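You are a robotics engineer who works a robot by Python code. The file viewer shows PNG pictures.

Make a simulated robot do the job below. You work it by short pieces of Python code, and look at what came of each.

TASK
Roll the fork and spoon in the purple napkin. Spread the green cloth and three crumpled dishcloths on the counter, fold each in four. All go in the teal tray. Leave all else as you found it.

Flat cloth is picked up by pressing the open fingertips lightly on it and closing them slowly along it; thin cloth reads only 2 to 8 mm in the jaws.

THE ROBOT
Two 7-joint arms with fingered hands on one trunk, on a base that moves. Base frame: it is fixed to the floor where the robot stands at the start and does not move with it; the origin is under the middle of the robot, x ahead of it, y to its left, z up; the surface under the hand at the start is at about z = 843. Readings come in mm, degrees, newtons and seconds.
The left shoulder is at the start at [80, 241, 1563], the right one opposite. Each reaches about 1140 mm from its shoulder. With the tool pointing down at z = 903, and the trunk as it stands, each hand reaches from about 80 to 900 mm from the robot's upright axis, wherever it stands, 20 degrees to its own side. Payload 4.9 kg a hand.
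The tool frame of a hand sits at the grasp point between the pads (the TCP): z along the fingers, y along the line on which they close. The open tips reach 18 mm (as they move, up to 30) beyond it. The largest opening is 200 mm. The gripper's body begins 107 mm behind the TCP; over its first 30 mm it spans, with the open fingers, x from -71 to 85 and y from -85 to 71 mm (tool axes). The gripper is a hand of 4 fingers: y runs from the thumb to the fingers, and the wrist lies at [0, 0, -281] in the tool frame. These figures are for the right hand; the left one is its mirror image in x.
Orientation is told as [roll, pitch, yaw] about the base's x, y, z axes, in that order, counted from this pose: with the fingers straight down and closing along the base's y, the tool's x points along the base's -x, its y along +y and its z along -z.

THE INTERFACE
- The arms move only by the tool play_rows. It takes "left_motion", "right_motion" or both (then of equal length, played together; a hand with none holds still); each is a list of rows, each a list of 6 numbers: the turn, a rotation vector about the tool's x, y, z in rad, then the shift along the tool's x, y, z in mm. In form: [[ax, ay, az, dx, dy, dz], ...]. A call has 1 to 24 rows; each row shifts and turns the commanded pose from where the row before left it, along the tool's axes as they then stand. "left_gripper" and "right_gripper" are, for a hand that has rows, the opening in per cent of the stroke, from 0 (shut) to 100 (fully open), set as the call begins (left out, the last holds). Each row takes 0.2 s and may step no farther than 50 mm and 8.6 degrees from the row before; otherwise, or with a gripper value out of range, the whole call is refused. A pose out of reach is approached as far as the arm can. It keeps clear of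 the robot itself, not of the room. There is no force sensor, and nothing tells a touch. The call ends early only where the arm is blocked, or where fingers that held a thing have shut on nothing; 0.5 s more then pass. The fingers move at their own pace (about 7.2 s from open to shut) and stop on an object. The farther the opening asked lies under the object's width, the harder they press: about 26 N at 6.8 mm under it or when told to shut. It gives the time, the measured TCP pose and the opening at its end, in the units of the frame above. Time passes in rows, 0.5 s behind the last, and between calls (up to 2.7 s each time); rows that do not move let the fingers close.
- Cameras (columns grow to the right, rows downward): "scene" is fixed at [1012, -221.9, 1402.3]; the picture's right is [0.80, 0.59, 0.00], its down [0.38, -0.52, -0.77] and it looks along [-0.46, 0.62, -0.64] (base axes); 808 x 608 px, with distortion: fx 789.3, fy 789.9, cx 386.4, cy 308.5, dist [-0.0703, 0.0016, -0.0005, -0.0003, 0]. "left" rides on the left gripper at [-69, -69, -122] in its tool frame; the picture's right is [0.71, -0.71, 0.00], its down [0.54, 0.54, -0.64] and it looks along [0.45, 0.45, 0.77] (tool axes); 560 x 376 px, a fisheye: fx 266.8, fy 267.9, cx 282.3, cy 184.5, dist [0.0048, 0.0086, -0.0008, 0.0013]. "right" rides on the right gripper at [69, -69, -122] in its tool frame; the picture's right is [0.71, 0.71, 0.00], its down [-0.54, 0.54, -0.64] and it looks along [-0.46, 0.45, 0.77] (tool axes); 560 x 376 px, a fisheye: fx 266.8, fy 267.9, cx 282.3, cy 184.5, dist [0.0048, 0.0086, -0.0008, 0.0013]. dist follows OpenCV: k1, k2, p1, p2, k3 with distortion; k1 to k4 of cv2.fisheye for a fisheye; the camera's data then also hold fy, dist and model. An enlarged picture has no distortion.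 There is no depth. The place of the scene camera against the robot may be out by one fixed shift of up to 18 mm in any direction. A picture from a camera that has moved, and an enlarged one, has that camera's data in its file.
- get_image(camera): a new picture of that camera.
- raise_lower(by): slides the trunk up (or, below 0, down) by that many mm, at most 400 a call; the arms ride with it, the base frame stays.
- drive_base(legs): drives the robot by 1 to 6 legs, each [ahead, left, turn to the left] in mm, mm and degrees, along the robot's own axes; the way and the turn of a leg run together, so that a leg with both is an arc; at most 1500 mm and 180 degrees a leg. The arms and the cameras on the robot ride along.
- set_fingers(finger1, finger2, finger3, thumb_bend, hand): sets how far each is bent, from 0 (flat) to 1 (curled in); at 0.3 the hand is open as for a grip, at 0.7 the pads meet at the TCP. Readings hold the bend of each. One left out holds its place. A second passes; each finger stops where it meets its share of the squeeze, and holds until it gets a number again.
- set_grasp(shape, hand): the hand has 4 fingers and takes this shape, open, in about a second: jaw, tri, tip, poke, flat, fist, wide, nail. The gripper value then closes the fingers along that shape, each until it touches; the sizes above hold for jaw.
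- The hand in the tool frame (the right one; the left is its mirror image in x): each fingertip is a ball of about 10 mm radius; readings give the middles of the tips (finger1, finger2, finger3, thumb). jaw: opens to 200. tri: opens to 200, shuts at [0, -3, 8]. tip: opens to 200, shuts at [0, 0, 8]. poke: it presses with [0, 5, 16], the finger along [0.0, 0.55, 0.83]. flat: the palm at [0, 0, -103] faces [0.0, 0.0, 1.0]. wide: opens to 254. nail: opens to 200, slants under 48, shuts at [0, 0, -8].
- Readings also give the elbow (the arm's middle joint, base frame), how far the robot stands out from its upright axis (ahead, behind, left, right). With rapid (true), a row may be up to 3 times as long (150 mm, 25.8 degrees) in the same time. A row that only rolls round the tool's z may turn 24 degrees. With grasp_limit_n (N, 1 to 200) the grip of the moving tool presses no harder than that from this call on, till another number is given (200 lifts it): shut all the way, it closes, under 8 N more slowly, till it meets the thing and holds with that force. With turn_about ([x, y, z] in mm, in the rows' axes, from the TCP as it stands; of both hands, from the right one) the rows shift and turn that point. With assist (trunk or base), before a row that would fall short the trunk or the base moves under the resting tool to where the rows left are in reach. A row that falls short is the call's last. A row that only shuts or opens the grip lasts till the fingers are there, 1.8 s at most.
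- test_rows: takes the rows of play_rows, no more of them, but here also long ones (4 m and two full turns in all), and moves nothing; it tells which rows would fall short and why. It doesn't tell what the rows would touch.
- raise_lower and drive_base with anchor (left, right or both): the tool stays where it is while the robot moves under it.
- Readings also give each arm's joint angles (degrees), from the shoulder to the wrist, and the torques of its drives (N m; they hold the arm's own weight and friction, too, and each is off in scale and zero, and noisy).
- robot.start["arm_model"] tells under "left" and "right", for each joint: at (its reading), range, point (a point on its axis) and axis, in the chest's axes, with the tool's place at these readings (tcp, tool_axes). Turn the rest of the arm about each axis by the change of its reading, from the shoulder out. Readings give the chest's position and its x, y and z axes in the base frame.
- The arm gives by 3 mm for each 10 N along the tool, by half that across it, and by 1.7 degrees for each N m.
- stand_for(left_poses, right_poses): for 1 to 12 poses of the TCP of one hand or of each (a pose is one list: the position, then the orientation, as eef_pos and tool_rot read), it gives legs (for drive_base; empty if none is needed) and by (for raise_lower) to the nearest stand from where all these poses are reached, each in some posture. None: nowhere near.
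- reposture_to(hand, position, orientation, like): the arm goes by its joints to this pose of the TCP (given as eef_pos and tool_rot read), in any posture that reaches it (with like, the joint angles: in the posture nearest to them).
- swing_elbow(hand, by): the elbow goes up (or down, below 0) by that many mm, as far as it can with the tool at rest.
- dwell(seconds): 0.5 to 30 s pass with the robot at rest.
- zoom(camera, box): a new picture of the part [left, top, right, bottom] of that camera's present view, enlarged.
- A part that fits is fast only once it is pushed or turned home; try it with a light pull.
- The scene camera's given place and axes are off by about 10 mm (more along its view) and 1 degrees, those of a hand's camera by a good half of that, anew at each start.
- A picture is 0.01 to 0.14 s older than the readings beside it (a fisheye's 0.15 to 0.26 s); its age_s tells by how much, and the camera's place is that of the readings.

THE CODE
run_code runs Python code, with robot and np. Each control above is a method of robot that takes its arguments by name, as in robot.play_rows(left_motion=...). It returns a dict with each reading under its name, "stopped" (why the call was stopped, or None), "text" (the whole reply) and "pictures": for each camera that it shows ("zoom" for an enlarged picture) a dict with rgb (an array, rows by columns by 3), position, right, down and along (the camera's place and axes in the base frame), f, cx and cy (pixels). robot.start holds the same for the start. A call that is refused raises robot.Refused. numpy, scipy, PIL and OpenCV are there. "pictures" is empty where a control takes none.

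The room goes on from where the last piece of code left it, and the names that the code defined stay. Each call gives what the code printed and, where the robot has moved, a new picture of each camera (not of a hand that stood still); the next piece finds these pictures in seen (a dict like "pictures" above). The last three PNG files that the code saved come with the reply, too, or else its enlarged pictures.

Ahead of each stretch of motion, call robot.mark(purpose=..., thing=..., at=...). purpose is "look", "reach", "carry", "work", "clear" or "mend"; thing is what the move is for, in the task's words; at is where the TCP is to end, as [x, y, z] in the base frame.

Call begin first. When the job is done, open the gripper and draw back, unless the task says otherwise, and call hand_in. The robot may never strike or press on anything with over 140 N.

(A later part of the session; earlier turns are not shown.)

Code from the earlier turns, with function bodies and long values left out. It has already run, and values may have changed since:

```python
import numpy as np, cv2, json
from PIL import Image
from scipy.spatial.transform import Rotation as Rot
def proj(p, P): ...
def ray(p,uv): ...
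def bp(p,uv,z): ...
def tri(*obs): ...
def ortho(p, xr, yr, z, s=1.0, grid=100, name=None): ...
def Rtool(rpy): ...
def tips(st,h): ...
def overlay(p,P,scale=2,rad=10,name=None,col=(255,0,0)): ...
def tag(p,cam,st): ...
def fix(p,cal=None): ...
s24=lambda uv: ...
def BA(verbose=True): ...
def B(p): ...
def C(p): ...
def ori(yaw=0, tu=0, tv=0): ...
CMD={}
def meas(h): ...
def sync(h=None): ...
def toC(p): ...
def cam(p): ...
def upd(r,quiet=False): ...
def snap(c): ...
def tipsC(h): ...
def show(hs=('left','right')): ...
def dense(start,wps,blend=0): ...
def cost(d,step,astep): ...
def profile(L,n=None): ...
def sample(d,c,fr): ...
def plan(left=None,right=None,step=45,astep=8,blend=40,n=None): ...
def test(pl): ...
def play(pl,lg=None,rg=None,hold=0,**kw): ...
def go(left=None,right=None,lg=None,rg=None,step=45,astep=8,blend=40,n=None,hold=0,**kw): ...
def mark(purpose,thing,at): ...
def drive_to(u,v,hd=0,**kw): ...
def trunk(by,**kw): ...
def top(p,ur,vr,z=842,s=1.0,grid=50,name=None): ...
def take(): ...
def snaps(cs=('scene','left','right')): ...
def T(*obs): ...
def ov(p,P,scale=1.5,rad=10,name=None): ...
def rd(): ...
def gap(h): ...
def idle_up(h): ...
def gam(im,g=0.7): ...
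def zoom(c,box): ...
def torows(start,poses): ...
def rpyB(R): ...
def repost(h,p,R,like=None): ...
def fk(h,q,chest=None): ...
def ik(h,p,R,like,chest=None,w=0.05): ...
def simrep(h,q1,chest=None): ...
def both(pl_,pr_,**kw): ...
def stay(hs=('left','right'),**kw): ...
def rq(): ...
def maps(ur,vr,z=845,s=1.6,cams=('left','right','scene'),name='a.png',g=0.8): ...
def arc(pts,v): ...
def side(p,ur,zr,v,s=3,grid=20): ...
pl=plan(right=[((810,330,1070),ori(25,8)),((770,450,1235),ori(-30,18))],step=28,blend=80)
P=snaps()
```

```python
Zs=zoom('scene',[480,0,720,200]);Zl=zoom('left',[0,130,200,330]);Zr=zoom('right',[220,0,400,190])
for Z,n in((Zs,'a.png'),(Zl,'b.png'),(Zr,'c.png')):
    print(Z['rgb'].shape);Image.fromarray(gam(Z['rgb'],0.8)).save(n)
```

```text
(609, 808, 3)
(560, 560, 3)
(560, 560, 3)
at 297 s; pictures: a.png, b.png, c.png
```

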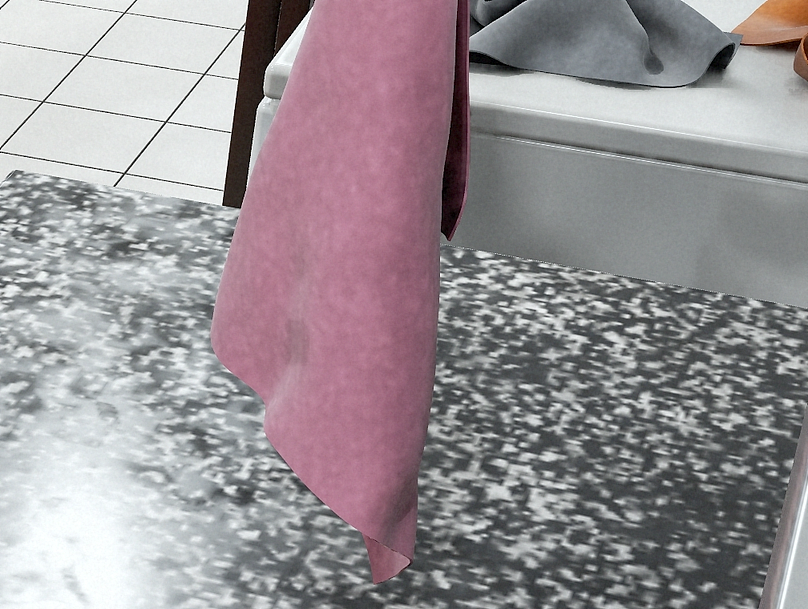

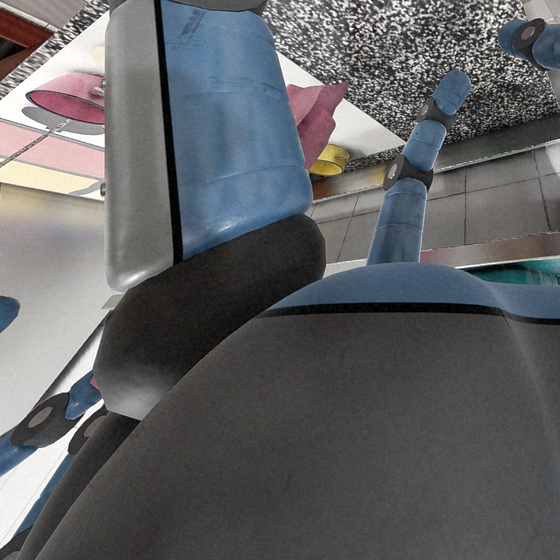

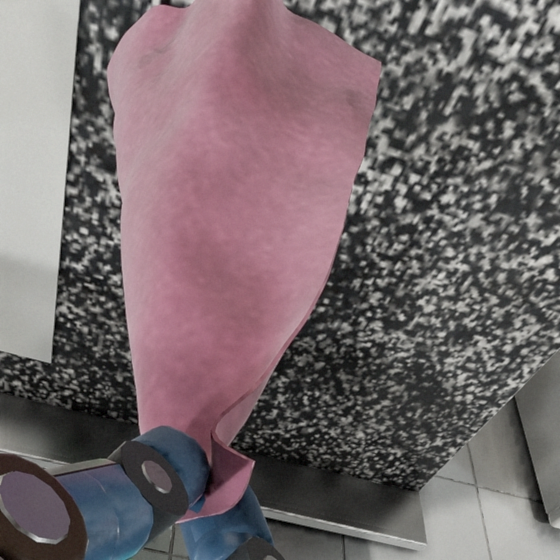

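```python
print(T((Zs,(378,583)),(Zl,(348,82))))
print(T((Zs,(449,240)),(Zr,(381,63))))
print(T((Zs,(212,345)),(Zr,(381,63))))
for z in range(900,1100,20):
    X=bp(cam(Zr),(381,63),z);print(z,np.round(X),np.round(proj(cam(Zs),X[None])),np.round(proj(cam(Zl),X[None])),np.round(np.linalg.norm(X-meas('right')[0])))
print(tipsC('right'))
```

```text
(array([823.8, 429.7, 866.5]), array([0.5, 0.5]))
(array([786.5, 530.7, 958.8]), array([28.4, 28.4]))
(array([745.3, 518.4, 924.8]), array([23.9, 23.9]))
900 [776. 536. 900.] [[336. 375.]] [[364.  60.]] 347.0
920 [770. 531. 920.] [[327. 336.]] [[355.  66.]] 326.0
940 [764. 526. 940.] [[317. 295.]] [[344.  73.]] 305.0
960 [758. 520. 960.] [[307. 254.]] [[333.  81.]] 285.0
980 [751. 515. 980.] [[296. 211.]] [[321.  89.]] 264.0
1000 [ 745.  510. 1000.] [[286. 167.]] [[307.  99.]] 244.0
1020 [ 739.  505. 1020.] [[275. 121.]] [[291. 109.]] 225.0
1040 [ 733.  500. 1040.] [[263.  74.]] [[274. 121.]] 205.0
1060 [ 726.  494. 1060.] [[251.  25.]] [[254. 135.]] 186.0
1080 [ 720.  489. 1080.] [[239. -25.]] [[232. 150.]] 168.0
[[ 677.0001156   508.59798278 1198.33736915]
 [ 777.18914032  457.71824155 1225.3812457 ]
 [ 867.93379104  393.10041948 1261.81921268]
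 [ 768.52619075  443.51363131 1224.82236038]]
at 297 s; pictures: none, as the robot has not moved
```

```python
print(np.round((tipsC('left')-meas('left')[0])@meas('left')[1],1))
pl=plan(left=[((742,640,1055),ori(-90,0,-75))],right=[((770,451,1286),ori(-30,22))])
print(len(pl['left']));r=test(pl)
print({h:[j['range'] for j in robot.start['arm_model'][h]['joints']] if 'joints' in robot.start['arm_model'][h] else robot.start['arm_model'][h] for h in ['left']})
```

```text
[[-144.1   -0.5  -11.8]
 [  -0.4   26.2    7.9]
 [ 146.4   -0.4  -13.9]
 [  -0.   -26.9    7.6]]
14
every row is in reach
left fingertips at the last pose, as now bent (base frame): [[592.0, 760.0, 1196.0], [614.0, 784.0, 1052.0], [577.0, 835.0, 916.0], [562.0, 772.0, 1052.0]]
right fingertips at the last pose, as now bent (base frame): [[554.0, 644.0, 1244.0], [661.0, 616.0, 1277.0], [760.0, 571.0, 1319.0], [655.0, 600.0, 1276.0]]
{'left': {'at': [18.2, 5.7, 6.0, 109.4, -0.59, -114.94, 65.57], 'range': [[-107.0, 107.0], [-66.0, 124.0], [-147.0, 147.0], [2.0, 147.0], [-164.0, 164.0], [-115.0, 115.0], [-172.0, 172.0]], 'point': [[73.8, 239.9, 110.9], [74.2, 239.9, 0.6], [87.4, 244.2, -132.9], [155.6, 271.0, -440.0], [280.6, 327.4, -421.0], [511.6, 432.5, -301.1], [512.0, 432.6, -371.1]], 'axis': [[-0.0037, -0.0006, 1.0], [0.3124, -0.95, 0.0006], [-0.098, -0.0317, 0.9947], [0.4095, -0.9122, 0.0113], [-0.8229, -0.3747, -0.4271], [0.4135, -0.9105, 0.0021], [-0.0063, -0.0006, 1.0]], 'slides': [False, False, False, False, False, False, False], 'tcp': [513.4, 432.7, -581.8], 'tool_axes': [[-1.0, 0.0, -0.0063], [0.0, 1.0, 0.0006], [0.0063, 0.0006, -1.0]]}}
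at 297 s; pictures: scene
```

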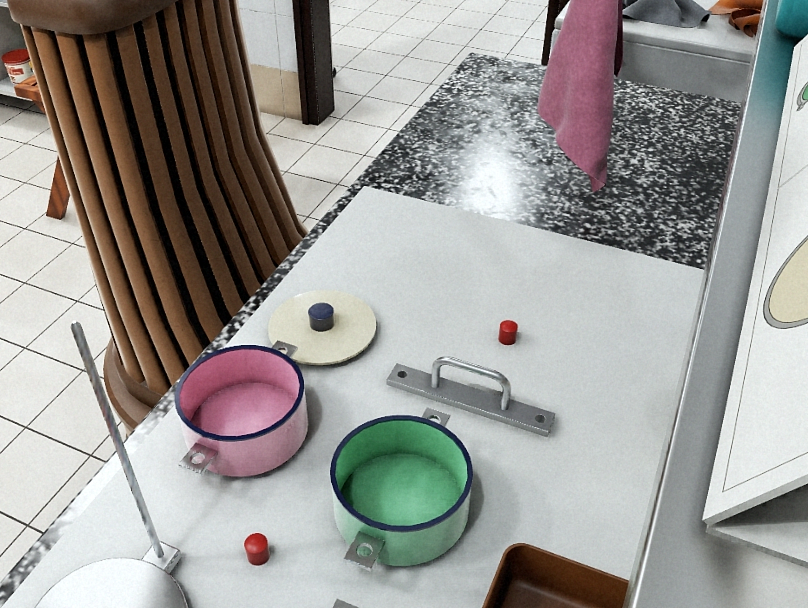

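```python
mark('reach','pink dishcloth, second corner',(742,640,1055))
r=play(pl,lg=22,hold=2);show()
P=take()
Image.fromarray(gam(cv2.resize(P['left']['rgb'],None,fx=2,fy=2,interpolation=cv2.INTER_CUBIC),0.8)).save('b.png')
```

```text
left tcp [ 743.5  640.1 1053.7] err [ 1.5  0.1 -1.3] 0.1 w 43.2 tip q [74.8, 26.5, -92.7, 71.8, 106.1, -76.8, -15.2] elbow [ 359.  954. 1287.]
right tcp [ 769.7  452.  1287.3] err [-0.3  1.   1.3] 0.1 w 0.0 tip q [43.8, 55.2, -92.2, 128.8, 38.0, -104.4, 13.6] elbow [ 558.   67. 1432.]
t 300.7 base [186. 534.] -0.5 chest z 1687.9
at 301 s; pictures: scene, right, left, b.png
```

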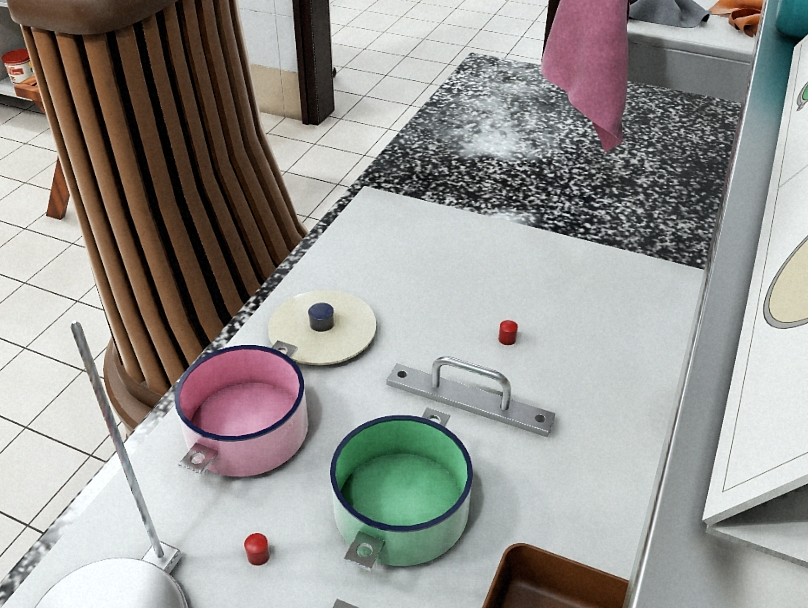

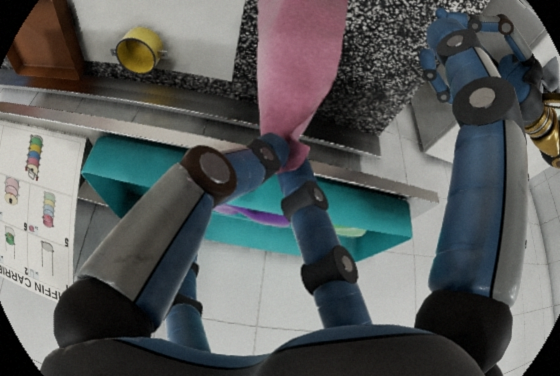

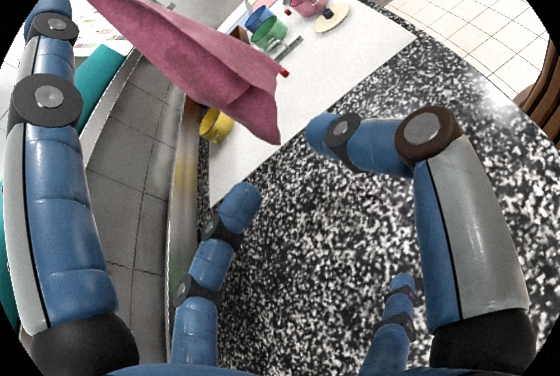

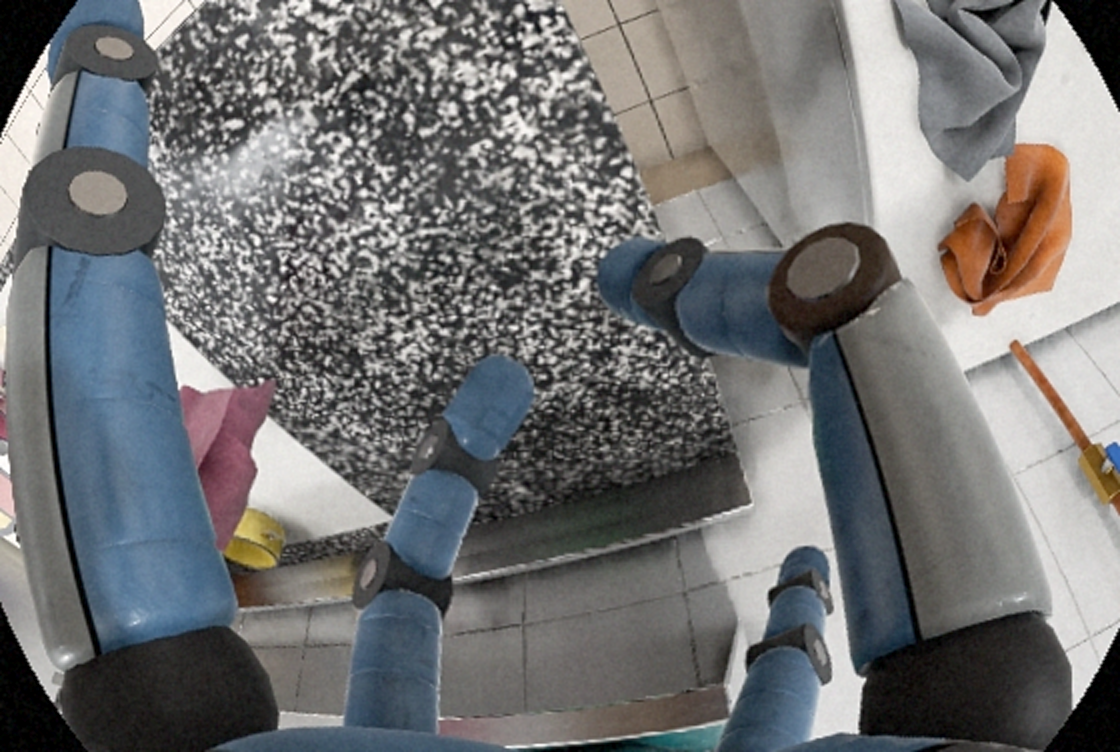

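```python
Zl=zoom('left',[110,0,310,170]);Zr=zoom('right',[220,0,400,150]);Zs=zoom('scene',[480,0,720,180])
for Z,n in((Zs,'a.png'),(Zl,'b.png'),(Zr,'c.png')):
    print(Z['rgb'].shape);Image.fromarray(gam(Z['rgb'],0.7)).save(n)
```

```text
(609, 808, 3)
(560, 560, 3)
(560, 560, 3)
at 301 s; pictures: a.png, b.png, c.png
```

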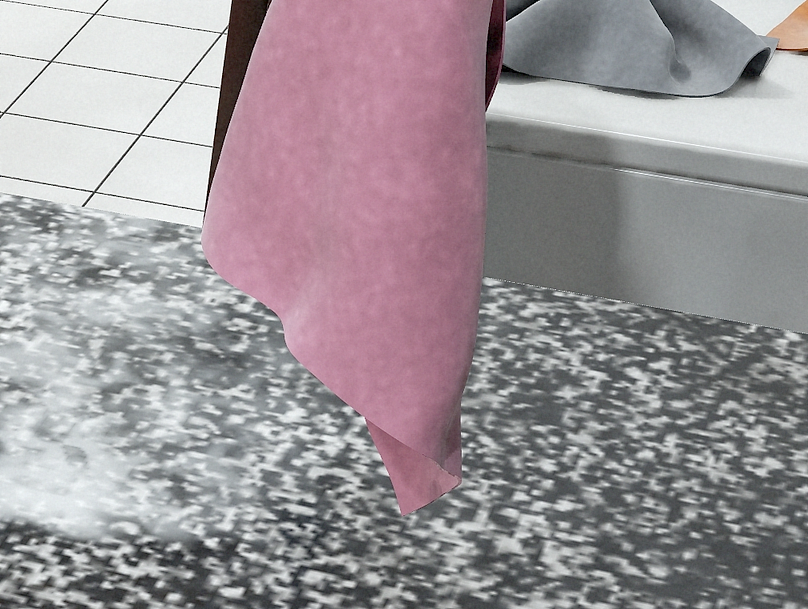

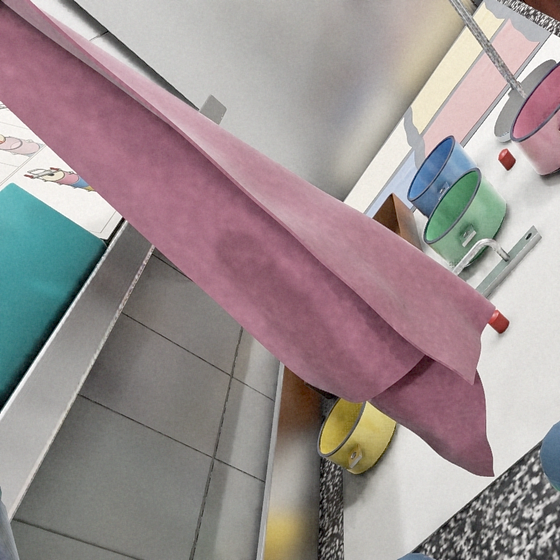

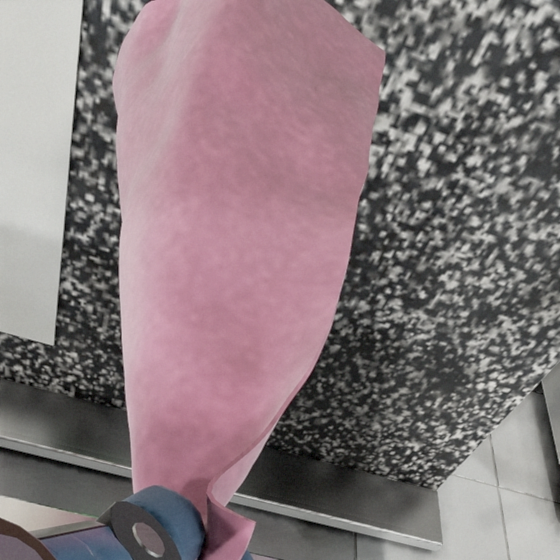

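```python
A,res=T((Zl,(474,385)),(Zr,(385,52)));print(A,res)
print('low',T((Zl,(493,476)),(Zs,(403,515))))
Zl2=zoom('left',[110,0,310,170]);Zr2=zoom('right',[220,0,400,150]);Zs2=zoom('scene',[480,0,720,180])
Image.fromarray(gam(np.hstack([Zl2['rgb'],Zr2['rgb']]),0.7)).save('a.png')
print(np.linalg.norm(A-meas('right')[0]))
```

```text
[ 757.7  508.9 1017.7] [0.9 0.9]
low (array([823.9, 442.8, 915.1]), array([0.7, 0.7]))
275.79415569756475
at 301 s; pictures: a.png
```

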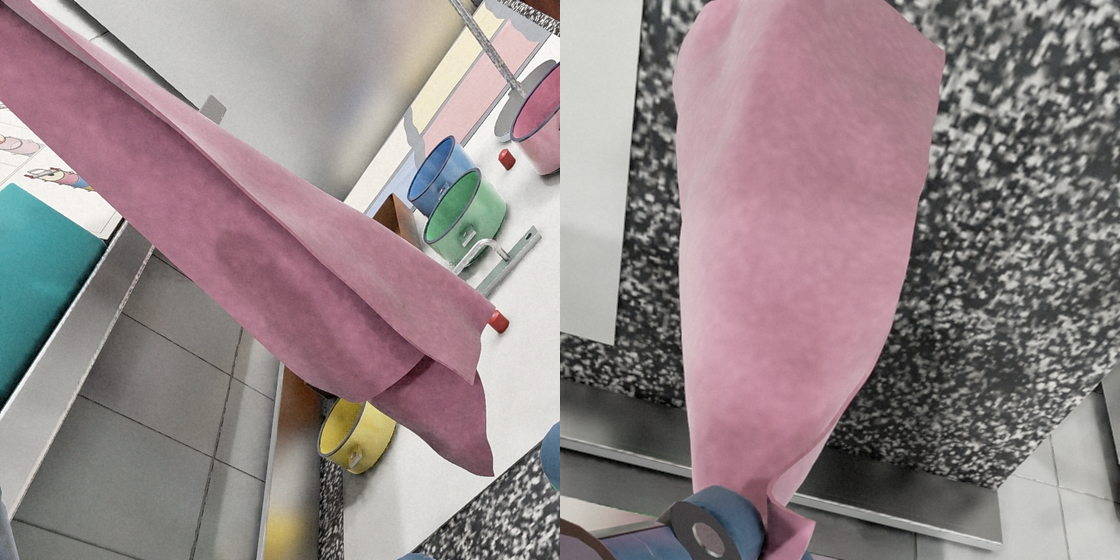

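```python
def polyd(P,n=200):
    P=np.array(P,float);s=np.r_[0,np.cumsum(np.linalg.norm(np.diff(P,axis=0),axis=1))];t=np.linspace(0,s[-1],n)
    return np.stack([np.interp(t,s,P[:,k]) for k in range(P.shape[1])],1)
def edge3d(p1,pts1,p2,poly2):
    out=[]
    for uv in pts1:
        best=min((T((p1,uv),(p2,q)) for q in polyd(poly2,120)),key=lambda x:x[1].sum())
        out.append(best[0]);print(uv,np.round(best[0],1),np.round(best[1],1))
    return np.array(out)
E1=edge3d(Zl,[(450,369),(424,353),(400,335),(340,272),(280,220),(225,172)],Zr,[(385,52),(378,100),(370,150),(358,210),(345,275),(328,335),(310,370)])
E2=edge3d(Zr,[(370,39),(355,27),(322,2)],Zl,[(474,385),(479,355),(481,335),(495,308)])
print('B ray');
for z in (1000,1020,1040,1060): print(np.round(bp(cam(Zl),(360,403),z)),np.round(proj(cam(Zs),bp(cam(Zl),(360,403),z)[None])))
```

```text
(450, 369) [ 758.4  507.5 1031.3] [0.1 0.1]
(424, 353) [ 760.4  506.5 1045.4] [0.1 0.1]
(400, 335) [ 761.4  505.3 1058.5] [0.1 0.1]
(340, 272) [ 757.8  500.1 1091.3] [0.2 0.2]
(280, 220) [ 758.   496.6 1117.4] [0.1 0.1]
(225, 172) [ 758.3  493.6 1138.6] [0.1 0.1]
(370, 39) [ 757.4  501.7 1014.6] [0. 0.]
(355, 27) [ 756.   494.1 1013.2] [0. 0.]
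(322, 2) [ 753.3  477.9 1009.9] [0. 0.]
B ray
[ 867.  380. 1000.] [[543. 399.]]
[ 841.  428. 1020.] [[504. 266.]]
[ 816.  477. 1040.] [[467. 142.]]
[ 790.  525. 1060.] [[433.  25.]]
at 301 s; pictures: none, as the robot has not moved
```

```python
mark('reach','pink dishcloth, second corner',(757,494,1037))
r=go(left=[((756,570,1050),None),((757,494,1037),None)],lg=17,step=30);show()
```

```text
left tcp [ 759.   493.8 1035.9] err [ 2.  -0.2 -1.1] 0.1 w 33.8 tip q [56.5, 22.9, -87.5, 68.9, 106.1, -64.0, -13.8] elbow [ 399.  897. 1277.]
right tcp [ 770.   451.5 1287.1] err [-0.   0.5  1.1] 0.1 w 0.0 tip q [43.8, 55.2, -92.3, 128.8, 37.9, -104.4, 13.6] elbow [ 558.   67. 1432.]
t 303.2 base [186. 534.] -0.5 chest z 1688.1
at 303 s; pictures: scene, left
```

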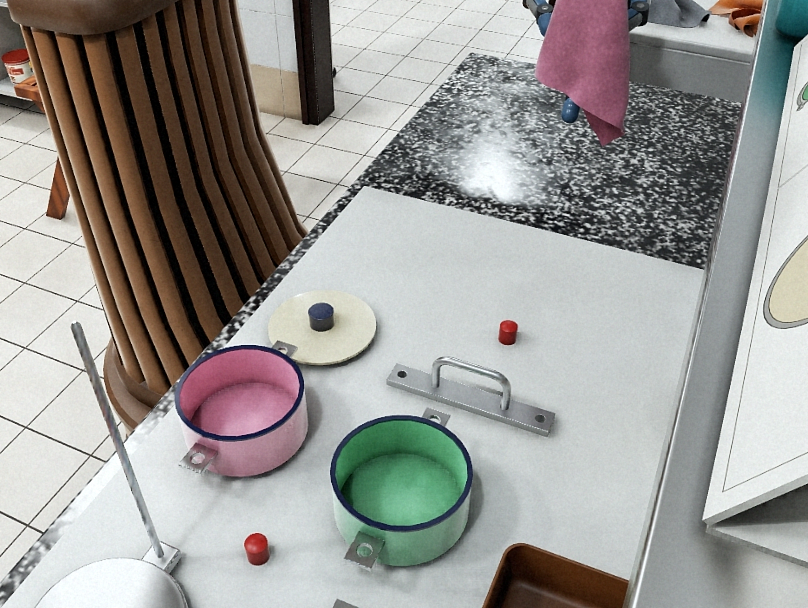

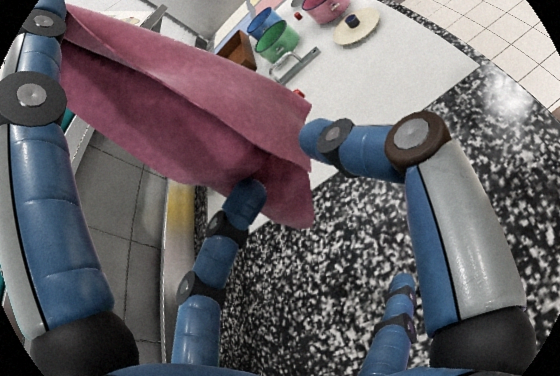

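```python
Zl=zoom('left',[200,80,360,240]);Zr=zoom('right',[220,0,400,150])
Image.fromarray(gam(np.hstack([Zl['rgb'],Zr['rgb']]),0.7)).save('a.png')
print(tipsC('left'))
```

```text
[[ 758.77633275  468.92595819 1179.85857229]
 [ 785.1773744   485.52173536 1033.7096921 ]
 [ 758.77178153  545.15042194  898.08545238]
 [ 731.97663947  485.98137501 1034.27584942]]
at 305 s; pictures: a.png
```

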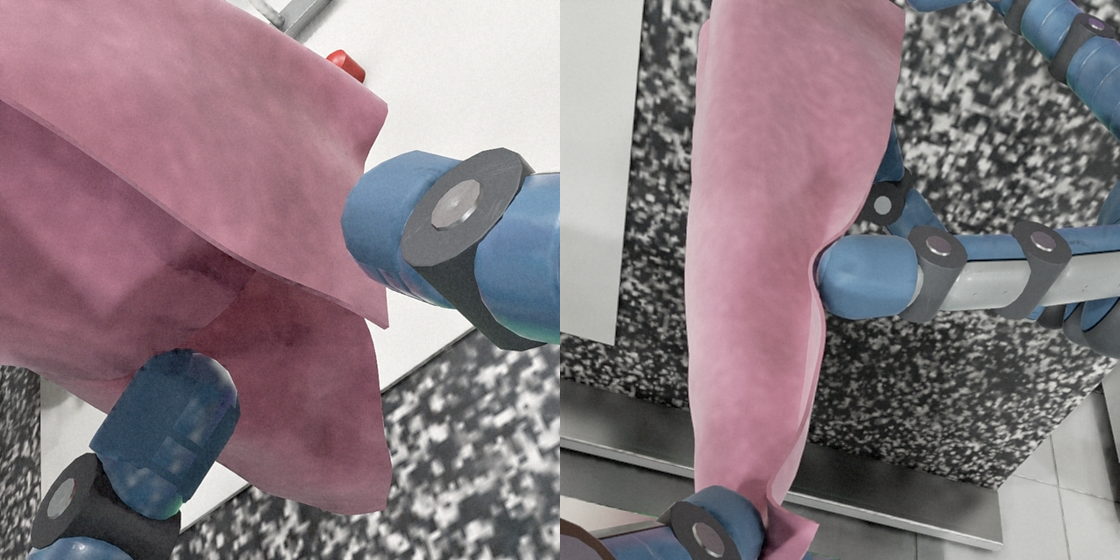

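```python
A,res=T((Zl,(388,328)),(Zr,(345,13)));print(A,res)
E1=edge3d(Zl,[(330,298),(280,278),(230,255),(160,205)],Zr,[(345,13),(342,60),(333,110),(322,165),(305,200),(290,230)])
for uv in [(386,290),(364,165),(387,106)]:
    print(uv,[np.round(bp(cam(Zl),uv,z)) for z in (1030,1015,1000)])
```

```text
[ 750.4  486.4 1016.5] [1.4 1.4]
(330, 298) [ 750.6  485.5 1030.7] [0. 0.]
(280, 278) [ 752.4  485.8 1041.9] [0. 0.]
(230, 255) [ 753.7  485.8 1052.4] [0.1 0.1]
(160, 205) [ 753.5  484.3 1067. ] [0.1 0.1]
(386, 290) [array([ 740.,  492., 1030.]), array([ 747.,  477., 1015.]), array([ 754.,  462., 1000.])]
(364, 165) [array([ 736.,  462., 1030.]), array([ 742.,  443., 1015.]), array([ 748.,  424., 1000.])]
(387, 106) [array([ 727.,  453., 1030.]), array([ 732.,  433., 1015.]), array([ 737.,  412., 1000.])]
at 305 s; pictures: none, as the robot has not moved
```

```python
pl=plan(left=[((755,491,1033),ori(-90,0,-99))]);r=test(pl)
if 'short' not in r['text']:
    r=play(pl,hold=2);show()
    Zl=zoom('left',[200,80,360,240]);Zr=zoom('right',[220,0,400,150])
    Image.fromarray(gam(np.hstack([Zl['rgb'],Zr['rgb']]),0.7)).save('a.png')
    print(tipsC('left'))
```

```text
every row is in reach
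left fingertips at the last pose, as now bent (base frame): [[624.0, 678.0, 1174.0], [659.0, 641.0, 1034.0], [635.0, 633.0, 886.0], [607.0, 629.0, 1033.0]]
left tcp [ 756.   490.8 1031.9] err [ 1.  -0.2 -1.1] 0.3 w 33.8 tip q [24.1, 25.8, -65.4, 31.5, 140.0, -84.3, -44.5] elbow [ 474.  825. 1293.]
right tcp [ 769.1  451.4 1287.4] err [-0.9  0.4  1.4] 0.1 w 0.0 tip q [43.9, 55.2, -92.3, 128.9, 37.9, -104.4, 13.7] elbow [ 557.   67. 1432.]
t 306.1 base [186. 534.] -0.5 chest z 1688.3
[[ 756.13748351  526.59286256 1173.54387272]
 [ 782.98855262  483.37841712 1032.7410965 ]
 [ 755.41497725  481.62009387  885.12891462]
 [ 729.09235052  482.83437983 1033.69682781]]
at 306 s; pictures: scene, left, a.png
```

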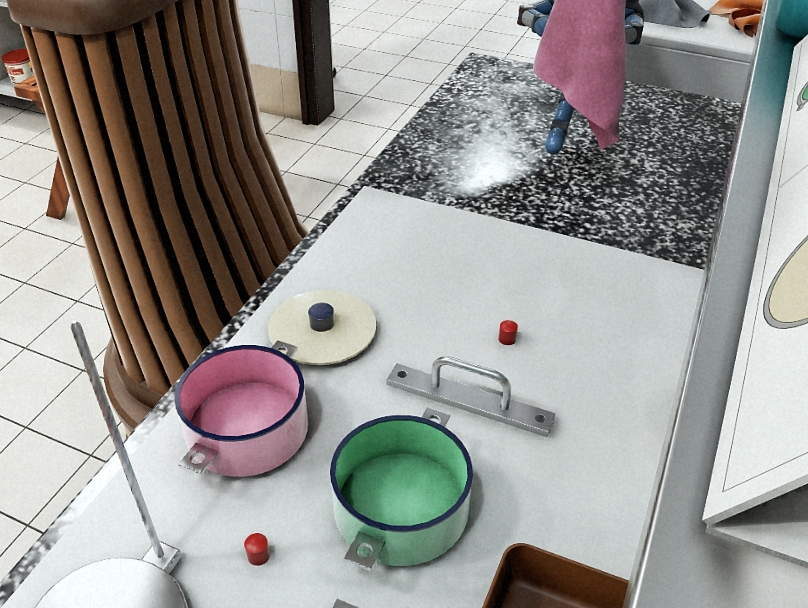

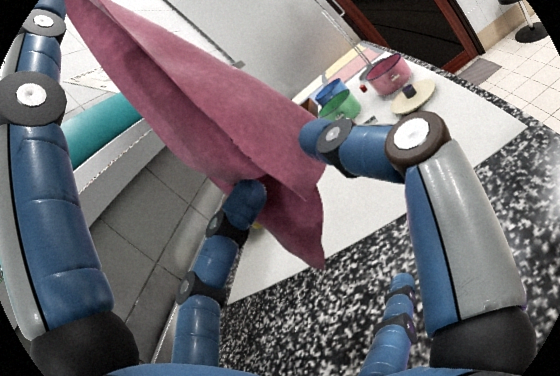

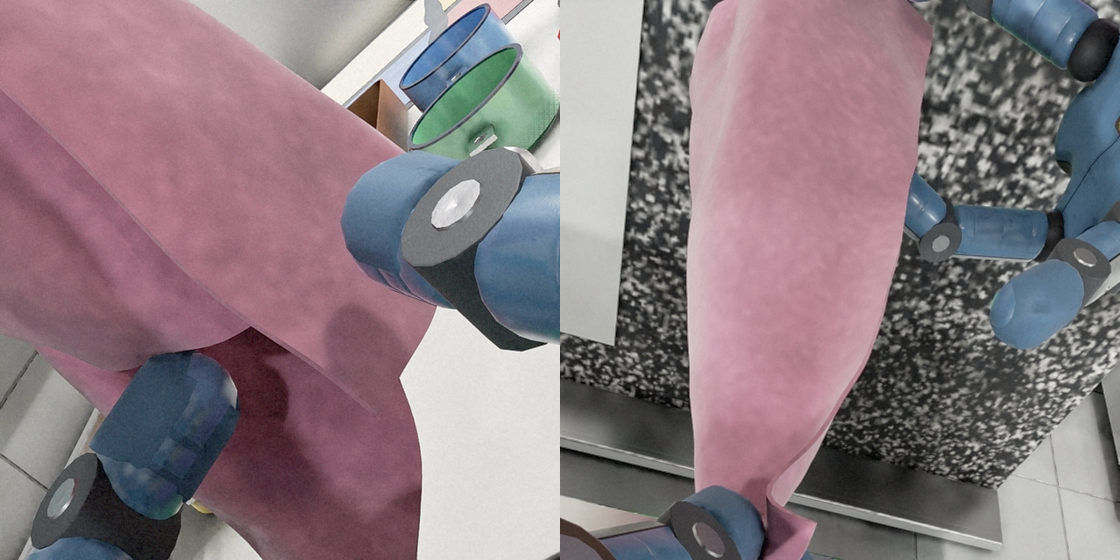

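```python
A,res=T((Zl,(378,415)),(Zr,(372,25)));print(A,res)
if A[1]>496:
    r=stay(['left'],lg=0);show();print(gap('left'),tipsC('left'))
    Zl=zoom('left',[200,80,360,240]);Zr=zoom('right',[220,0,400,150])
    Image.fromarray(gam(np.hstack([Zl['rgb'],Zr['rgb']]),0.7)).save('a.png')
```

```text
[ 750.8  498.6 1016.1] [1.5 1.5]
left tcp [ 757.2  490.4 1031.5] err [ 2.2 -0.6 -1.5] 0.3 w 0.0 tip q [23.9, 25.9, -65.3, 31.4, 140.1, -84.3, -44.5] elbow [ 475.  825. 1294.]
right tcp [ 770.   451.1 1287. ] err [-0.   0.1  1. ] 0.2 w 0.0 tip q [43.8, 55.2, -92.3, 128.8, 37.9, -104.4, 13.7] elbow [ 557.   67. 1432.]
t 309.6 base [186. 534.] -0.5 chest z 1688.2
14.5 [[ 757.04535797  509.33408903 1156.58443672]
 [ 762.36994887  480.58414375 1039.42902977]
 [ 757.25563754  470.5420516   905.86522403]
 [ 749.64480651  481.87405331 1032.66834303]]
at 310 s; pictures: scene, left, a.png
```

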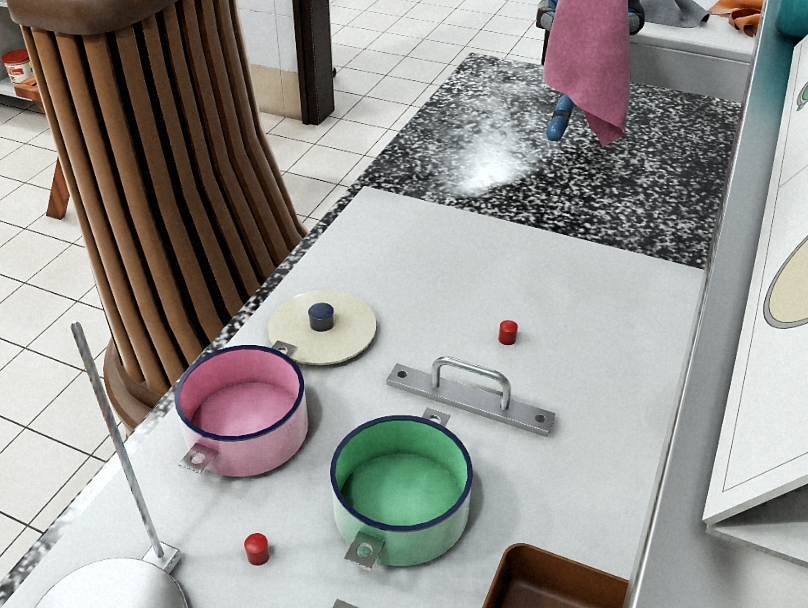

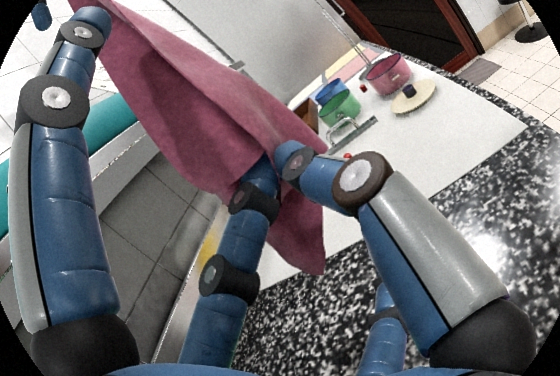

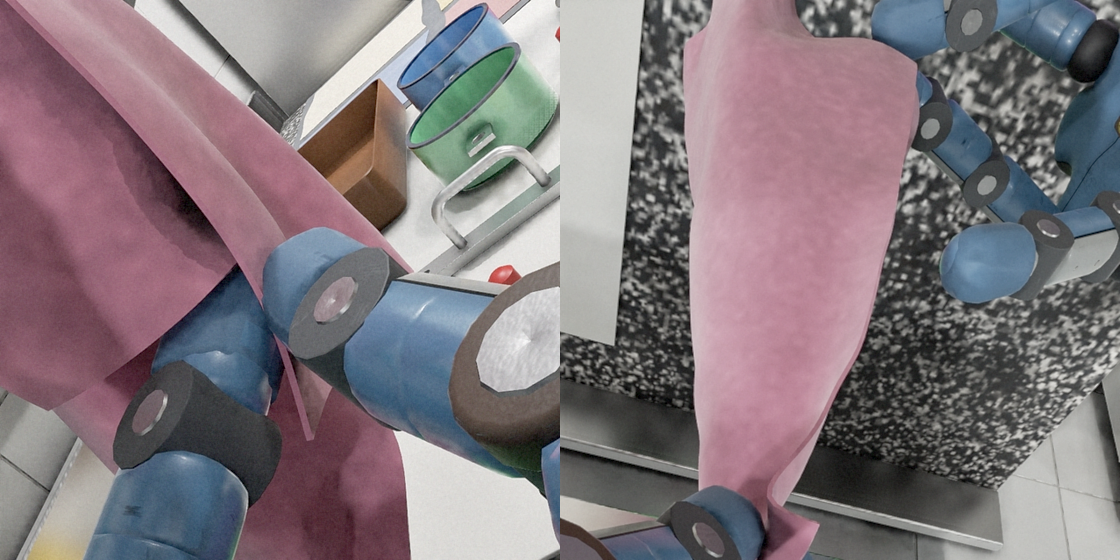

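```python
def swing(mid1,d1,Rl1,Rr1,bulge=25,dmid=238,N=10,dir1=(0,1,0)):
    (pl0,Rl0),(pr0,Rr0)=CMD['left'],CMD['right']
    a0=pl0+8*Rl0[:,2];b0=pr0+8*Rr0[:,2];m0=(a0+b0)/2;d0=np.linalg.norm(a0-b0);e0=(a0-b0)/d0;e1=np.array(dir1,float)
    ax=np.cross(e0,e1);ang=np.arctan2(np.linalg.norm(ax),e0@e1);ax/=np.linalg.norm(ax)
    rl=Rot.from_matrix(Rl1@Rl0.T).as_rotvec();rr=Rot.from_matrix(Rr1@Rr0.T).as_rotvec()
    L=[];Rr=[]
    for s in np.linspace(0,1,N+1)[1:]:
        e=Rot.from_rotvec(ax*ang*s).apply(e0);m=m0+(np.array(mid1)-m0)*s+np.array([0,0,bulge*np.sin(np.pi*s)])
        d=d0+(d1-d0)*s+(dmid-(d0+d1)/2)*np.sin(np.pi*s)
        A_=Rot.from_rotvec(rl*s).as_matrix()@Rl0;B_=Rot.from_rotvec(rr*s).as_matrix()@Rr0
        L.append((m+e*d/2-8*A_[:,2],A_));Rr.append((m-e*d/2-8*B_[:,2],B_))
    return L,Rr
def syncplan(L,Rr,n):
    # rows for both hands at the same path parameter
    out={}
    for h,W in(('left',L),('right',Rr)):
        W=[CMD[h]]+list(W);K=len(W)-1;rows=[]
        t=np.linspace(0,1,n+1)[1:];s=0.5*t+0.5*(1-np.cos(np.pi*t))/2
        for x in s*K:
            i=min(int(x),K-1);f=x-i;(p0,R0_),(p1,R1_)=W[i],W[i+1]
            rows.append((np.array(p0)*(1-f)+np.array(p1)*f,Rot.from_rotvec(Rot.from_matrix(R1_@R0_.T).as_rotvec()*f).as_matrix()@R0_))
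        out[h]=rows
    return out
L,Rr=swing((868,600,1143),240,ori(-77,18),ori(-77,18),bulge=25,dmid=234,N=20)
pl=syncplan(L,Rr,20);r=test(pl)
tl=(tipsC('left')-meas('left')[0])@meas('left')[1];tr=(tipsC('right')-meas('right')[0])@meas('right')[1]
for (a,Ra),(b,Rb) in zip(pl['left'],pl['right']):
    X=a+tl@Ra.T;Y=b+tr@Rb.T
    print(np.round(a),np.round(b),round(np.linalg.norm(X[:,None]-Y[None],axis=-1).min()))
```

```text
every row is in reach
left fingertips at the last pose, as now bent (base frame): [[740.0, 787.0, 1152.0], [702.0, 886.0, 1142.0], [643.0, 996.0, 1136.0], [688.0, 889.0, 1139.0]]
right fingertips at the last pose, as now bent (base frame): [[695.0, 761.0, 1138.0], [752.0, 661.0, 1143.0], [792.0, 552.0, 1154.0], [737.0, 654.0, 1139.0]]
[ 758.  500. 1037.] [ 773.  450. 1286.] 109
[ 761.  510. 1041.] [ 776.  449. 1287.] 105
[ 766.  522. 1046.] [ 780.  447. 1287.] 101
[ 770.  535. 1053.] [ 785.  446. 1287.] 96
[ 776.  550. 1060.] [ 790.  445. 1285.] 90
[ 782.  565. 1068.] [ 795.  444. 1283.] 85
[ 788.  581. 1077.] [ 801.  444. 1279.] 79
[ 795.  597. 1086.] [ 807.  444. 1274.] 73
[ 802.  612. 1094.] [ 813.  444. 1267.] 68
[ 809.  628. 1103.] [ 819.  446. 1259.] 63
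[ 816.  642. 1110.] [ 825.  448. 1249.] 59
[ 823.  656. 1117.] [ 831.  450. 1238.] 56
[ 830.  668. 1124.] [ 837.  453. 1226.] 54
[ 836.  679. 1129.] [ 842.  457. 1214.] 53
[ 843.  689. 1134.] [ 847.  461. 1201.] 52
[ 848.  698. 1139.] [ 852.  465. 1189.] 52
[ 854.  705. 1142.] [ 856.  469. 1177.] 52
[ 858.  711. 1146.] [ 860.  473. 1167.] 53
[ 862.  716. 1148.] [ 863.  477. 1158.] 54
[ 866.  720. 1151.] [ 866.  480. 1151.] 55
at 311 s; pictures: scene
```

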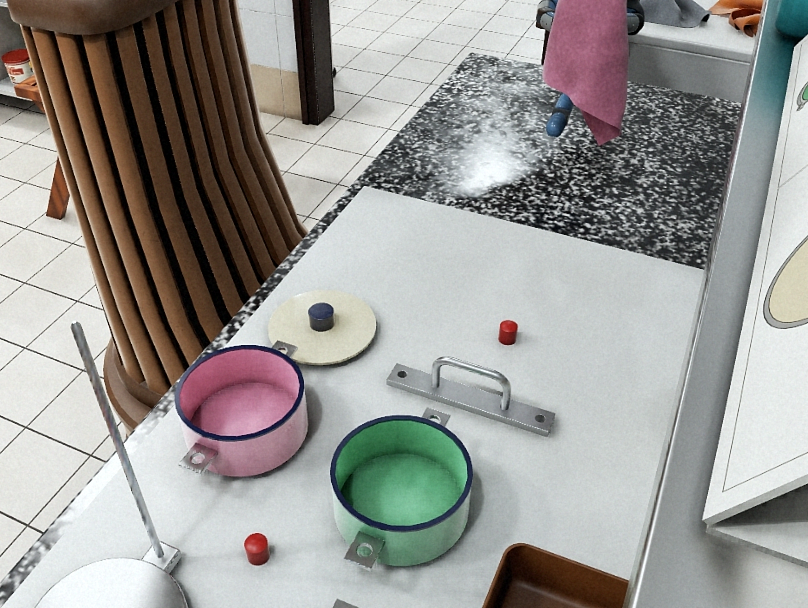

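```python
mark('work','pink dishcloth, spread',(866,720,1151))
r=play(pl,hold=2);show();print(gap('left'),gap('right'))
```

```text
left tcp [ 866.3  719.5 1149.8] err [ 0.7 -0.5 -0.8] 0.3 w 0.0 tip q [54.6, 53.0, -98.2, 107.6, 37.6, -83.2, 67.8] elbow [ 505. 1037. 1414.]
right tcp [ 865.7  481.1 1151.7] err [0.1 1.1 1.1] 0.1 w 0.0 tip q [36.1, 42.6, -85.2, 102.6, 28.0, -92.5, 43.7] elbow [ 535.  145. 1361.]
t 316.4 base [186. 534.] -0.5 chest z 1688.2
16.0 17.2
at 316 s; pictures: scene, right, left
```

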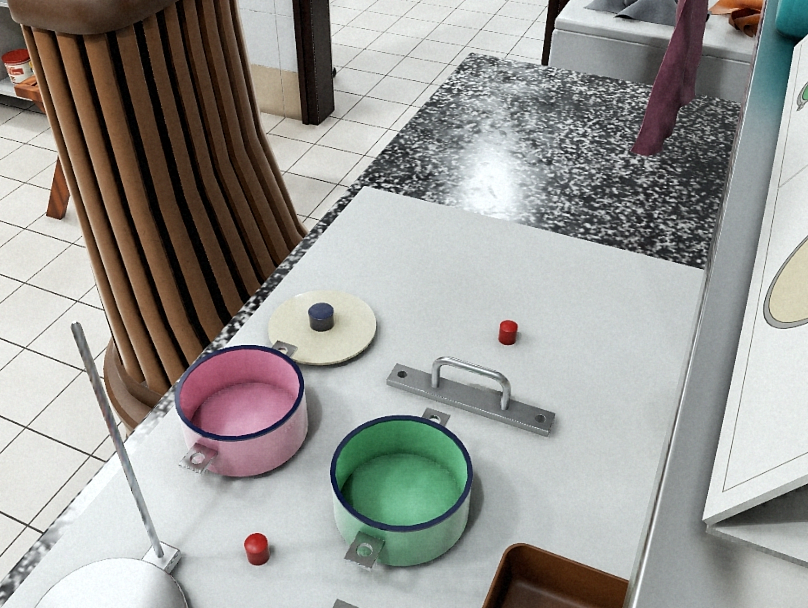

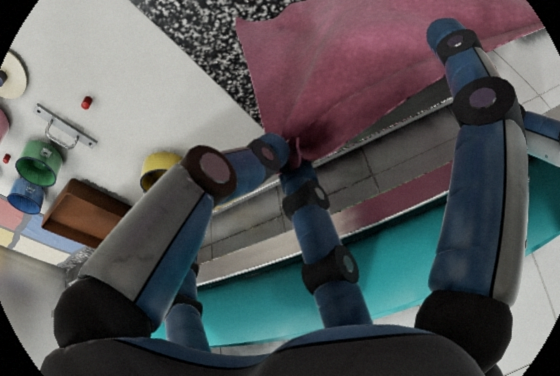

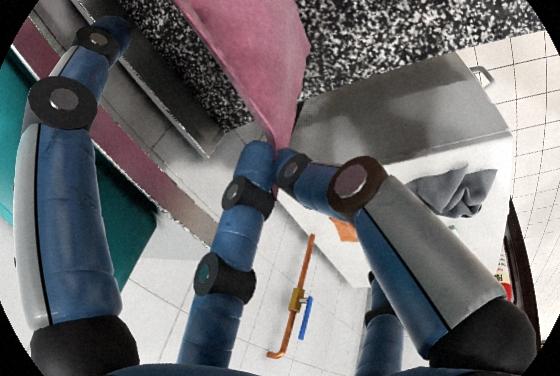

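```python
Zs=zoom('scene',[560,0,800,180]);Zr=zoom('right',[210,0,470,200]);Zl=zoom('left',[150,0,350,200])
Image.fromarray(gam(Zs['rgb'],0.6)).save('a.png');Image.fromarray(gam(np.hstack([Zl['rgb'],Zr['rgb']]),0.6)).save('b.png')
```

```text
at 318 s; pictures: a.png, b.png
```

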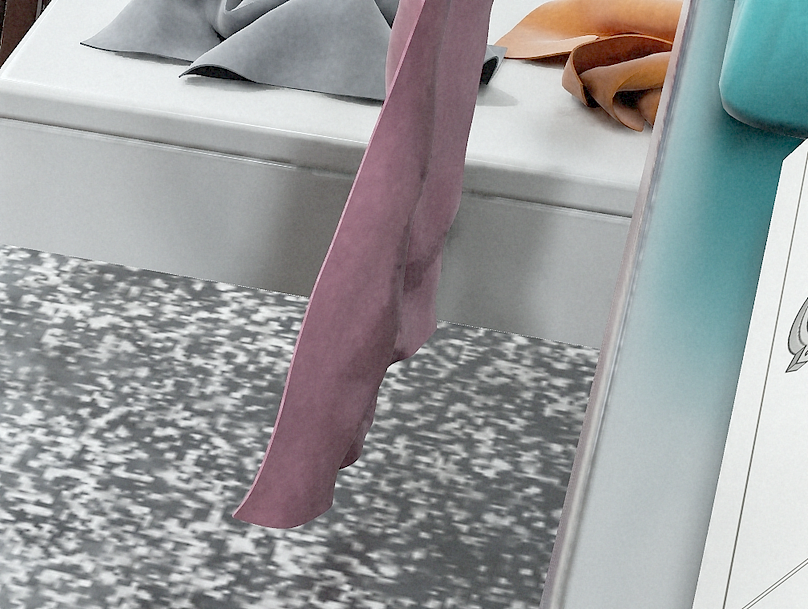

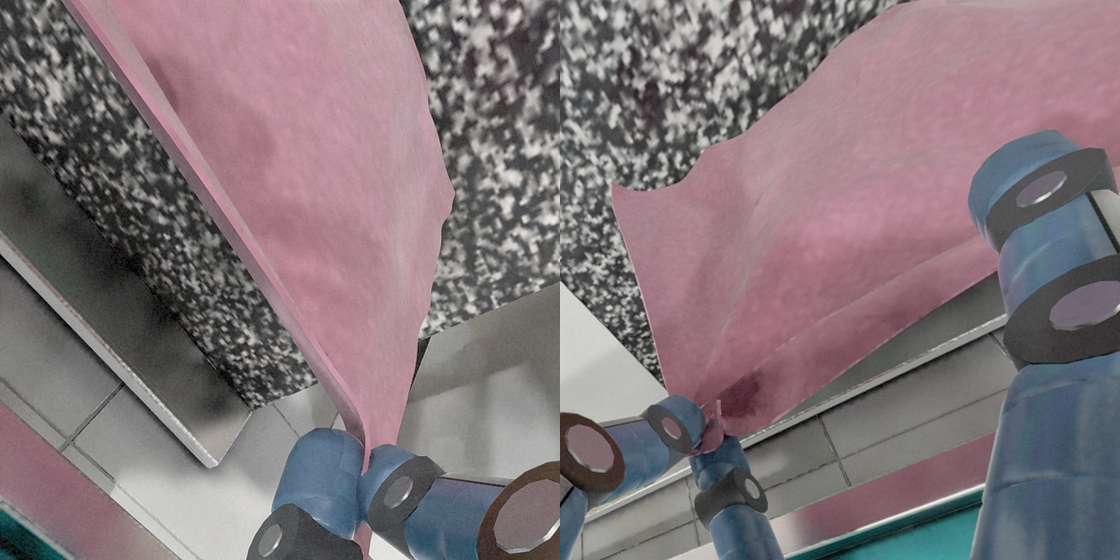

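```python
print(T((Zs,(233,516)),(Zr,(52,182))))
print(T((Zs,(436,330)),(Zl,(455,193))))
print(tipsC('left'),tipsC('right'))
```

```text
(array([855.8, 464.9, 910.5]), array([0.7, 0.7]))
(array([902.1, 724.5, 878.8]), array([0.2, 0.2]))
[[ 892.29811574  607.53870996 1152.74204118]
 [ 874.94794535  705.77212101 1141.99315562]
 [ 842.66977861  832.7570824  1135.02755934]
 [ 866.58334039  719.34026502 1143.2772319 ]] [[ 842.9738597   593.33854487 1136.95100981]
 [ 876.65350621  483.04648824 1143.09541016]
 [ 892.60653335  367.36969746 1154.27087439]
 [ 860.36377536  479.29103226 1139.23261077]]
at 318 s; pictures: none, as the robot has not moved
```

```python
Lp=[(864,720,1114),(800,720,1052),(700,720,972),(628,720,914),(588,720,884)]
off=[(0,-31),(6,-28),(15,-20),(25,-8),(31,0)]
tl_=[18,22,28,33,35]
L=[(p,ori(-77,t)) for p,t in zip(Lp,tl_)];Rr=[((p[0]+o[0],483,p[2]+o[1]),ori(-77,t)) for p,o,t in zip(Lp,off,tl_)]
pl=plan(left=L,right=Rr,step=28);print(len(pl['left']));r=test(pl)
for (a,_),(b,_) in zip(pl['left'],pl['right']): print(np.round(a),np.round(b),round(np.linalg.norm(a-b)))
```

```text
16
every row is in reach
left fingertips at the last pose, as now bent (base frame): [[468.0, 726.0, 892.0], [433.0, 820.0, 878.0], [378.0, 937.0, 862.0], [423.0, 830.0, 875.0]]
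right fingertips at the last pose, as now bent (base frame): [[459.0, 713.0, 865.0], [512.0, 613.0, 879.0], [549.0, 502.0, 894.0], [499.0, 605.0, 871.0]]
[ 865.  720. 1138.] [ 865.  481. 1138.] 239
[ 858.  720. 1112.] [ 865.  482. 1112.] 238
[ 841.  720. 1092.] [ 861.  483. 1087.] 238
[ 823.  720. 1074.] [ 847.  483. 1066.] 238
[ 803.  720. 1056.] [ 829.  483. 1048.] 239
[ 783.  720. 1039.] [ 811.  483. 1030.] 239
[ 763.  720. 1022.] [ 792.  483. 1013.] 239
[ 742.  720. 1006.] [772. 483. 997.] 239
[722. 720. 990.] [752. 483. 982.] 239
[702. 720. 973.] [732. 483. 966.] 239
[681. 720. 957.] [712. 483. 950.] 239
[661. 720. 940.] [692. 483. 935.] 239
[640. 720. 924.] [672. 483. 920.] 239
[619. 720. 908.] [651. 483. 905.] 239
[598. 720. 892.] [630. 483. 891.] 239
[588. 720. 884.] [619. 483. 884.] 239
at 318 s; pictures: scene
```

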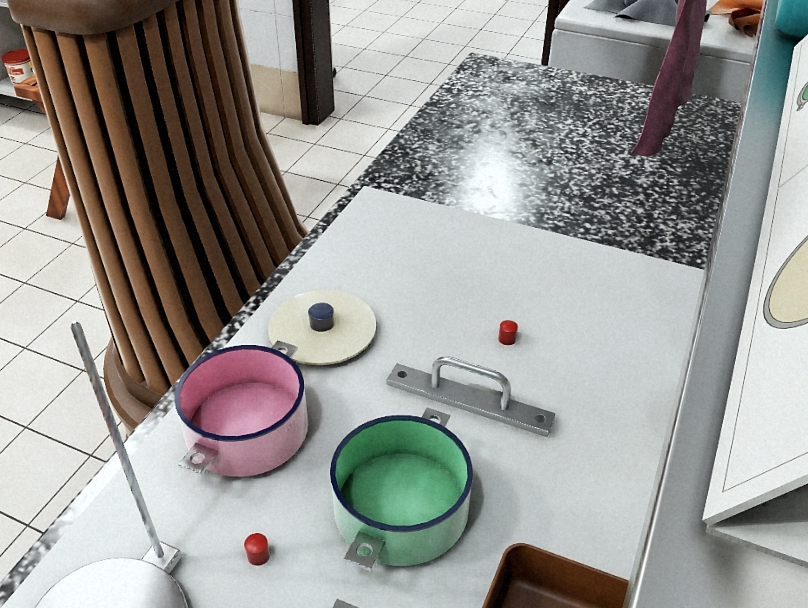

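```python
yw=[-77,-76,-73,-71,-70]
L=[(p,ori(y,t)) for p,t,y in zip(Lp,tl_,yw)];Rr=[((p[0]+o[0],483,p[2]+o[1]+e),ori(y,t)) for p,o,t,y,e in zip(Lp,off,tl_,yw,[0,0,0,2,3])]
pl=plan(left=L,right=Rr,step=26);r=test(pl)
if 'short' not in r['text']:
    mark('work','pink dishcloth, spread',(588,720,884))
    r=play(pl);show();print(gap('left'),gap('right'))
    P=maps((500,940),(400,800),z=843,s=1.2)
```

```text
every row is in reach
left fingertips at the last pose, as now bent (base frame): [[478.0, 732.0, 900.0], [434.0, 821.0, 879.0], [368.0, 930.0, 854.0], [422.0, 830.0, 875.0]]
right fingertips at the last pose, as now bent (base frame): [[449.0, 707.0, 860.0], [512.0, 614.0, 882.0], [559.0, 509.0, 905.0], [500.0, 604.0, 874.0]]
left tcp [589.5 718.9 882.3] err [ 1.5 -1.1 -1.7] 0.3 w 0.0 tip q [8.4, -33.9, -9.8, 103.1, -7.9, -34.4, 23.2] elbow [  54.  736. 1294.]
right tcp [619.3 484.6 887.4] err [0.3 1.6 0.4] 0.4 w 0.0 tip q [64.7, 31.6, -146.0, 97.2, -19.3, -68.4, 72.9] elbow [ 373.  116. 1289.]
t 326.2 base [186. 534.] -0.5 chest z 1687.5
16.8 16.2
at 326 s; pictures: scene, right, left, a.png
```

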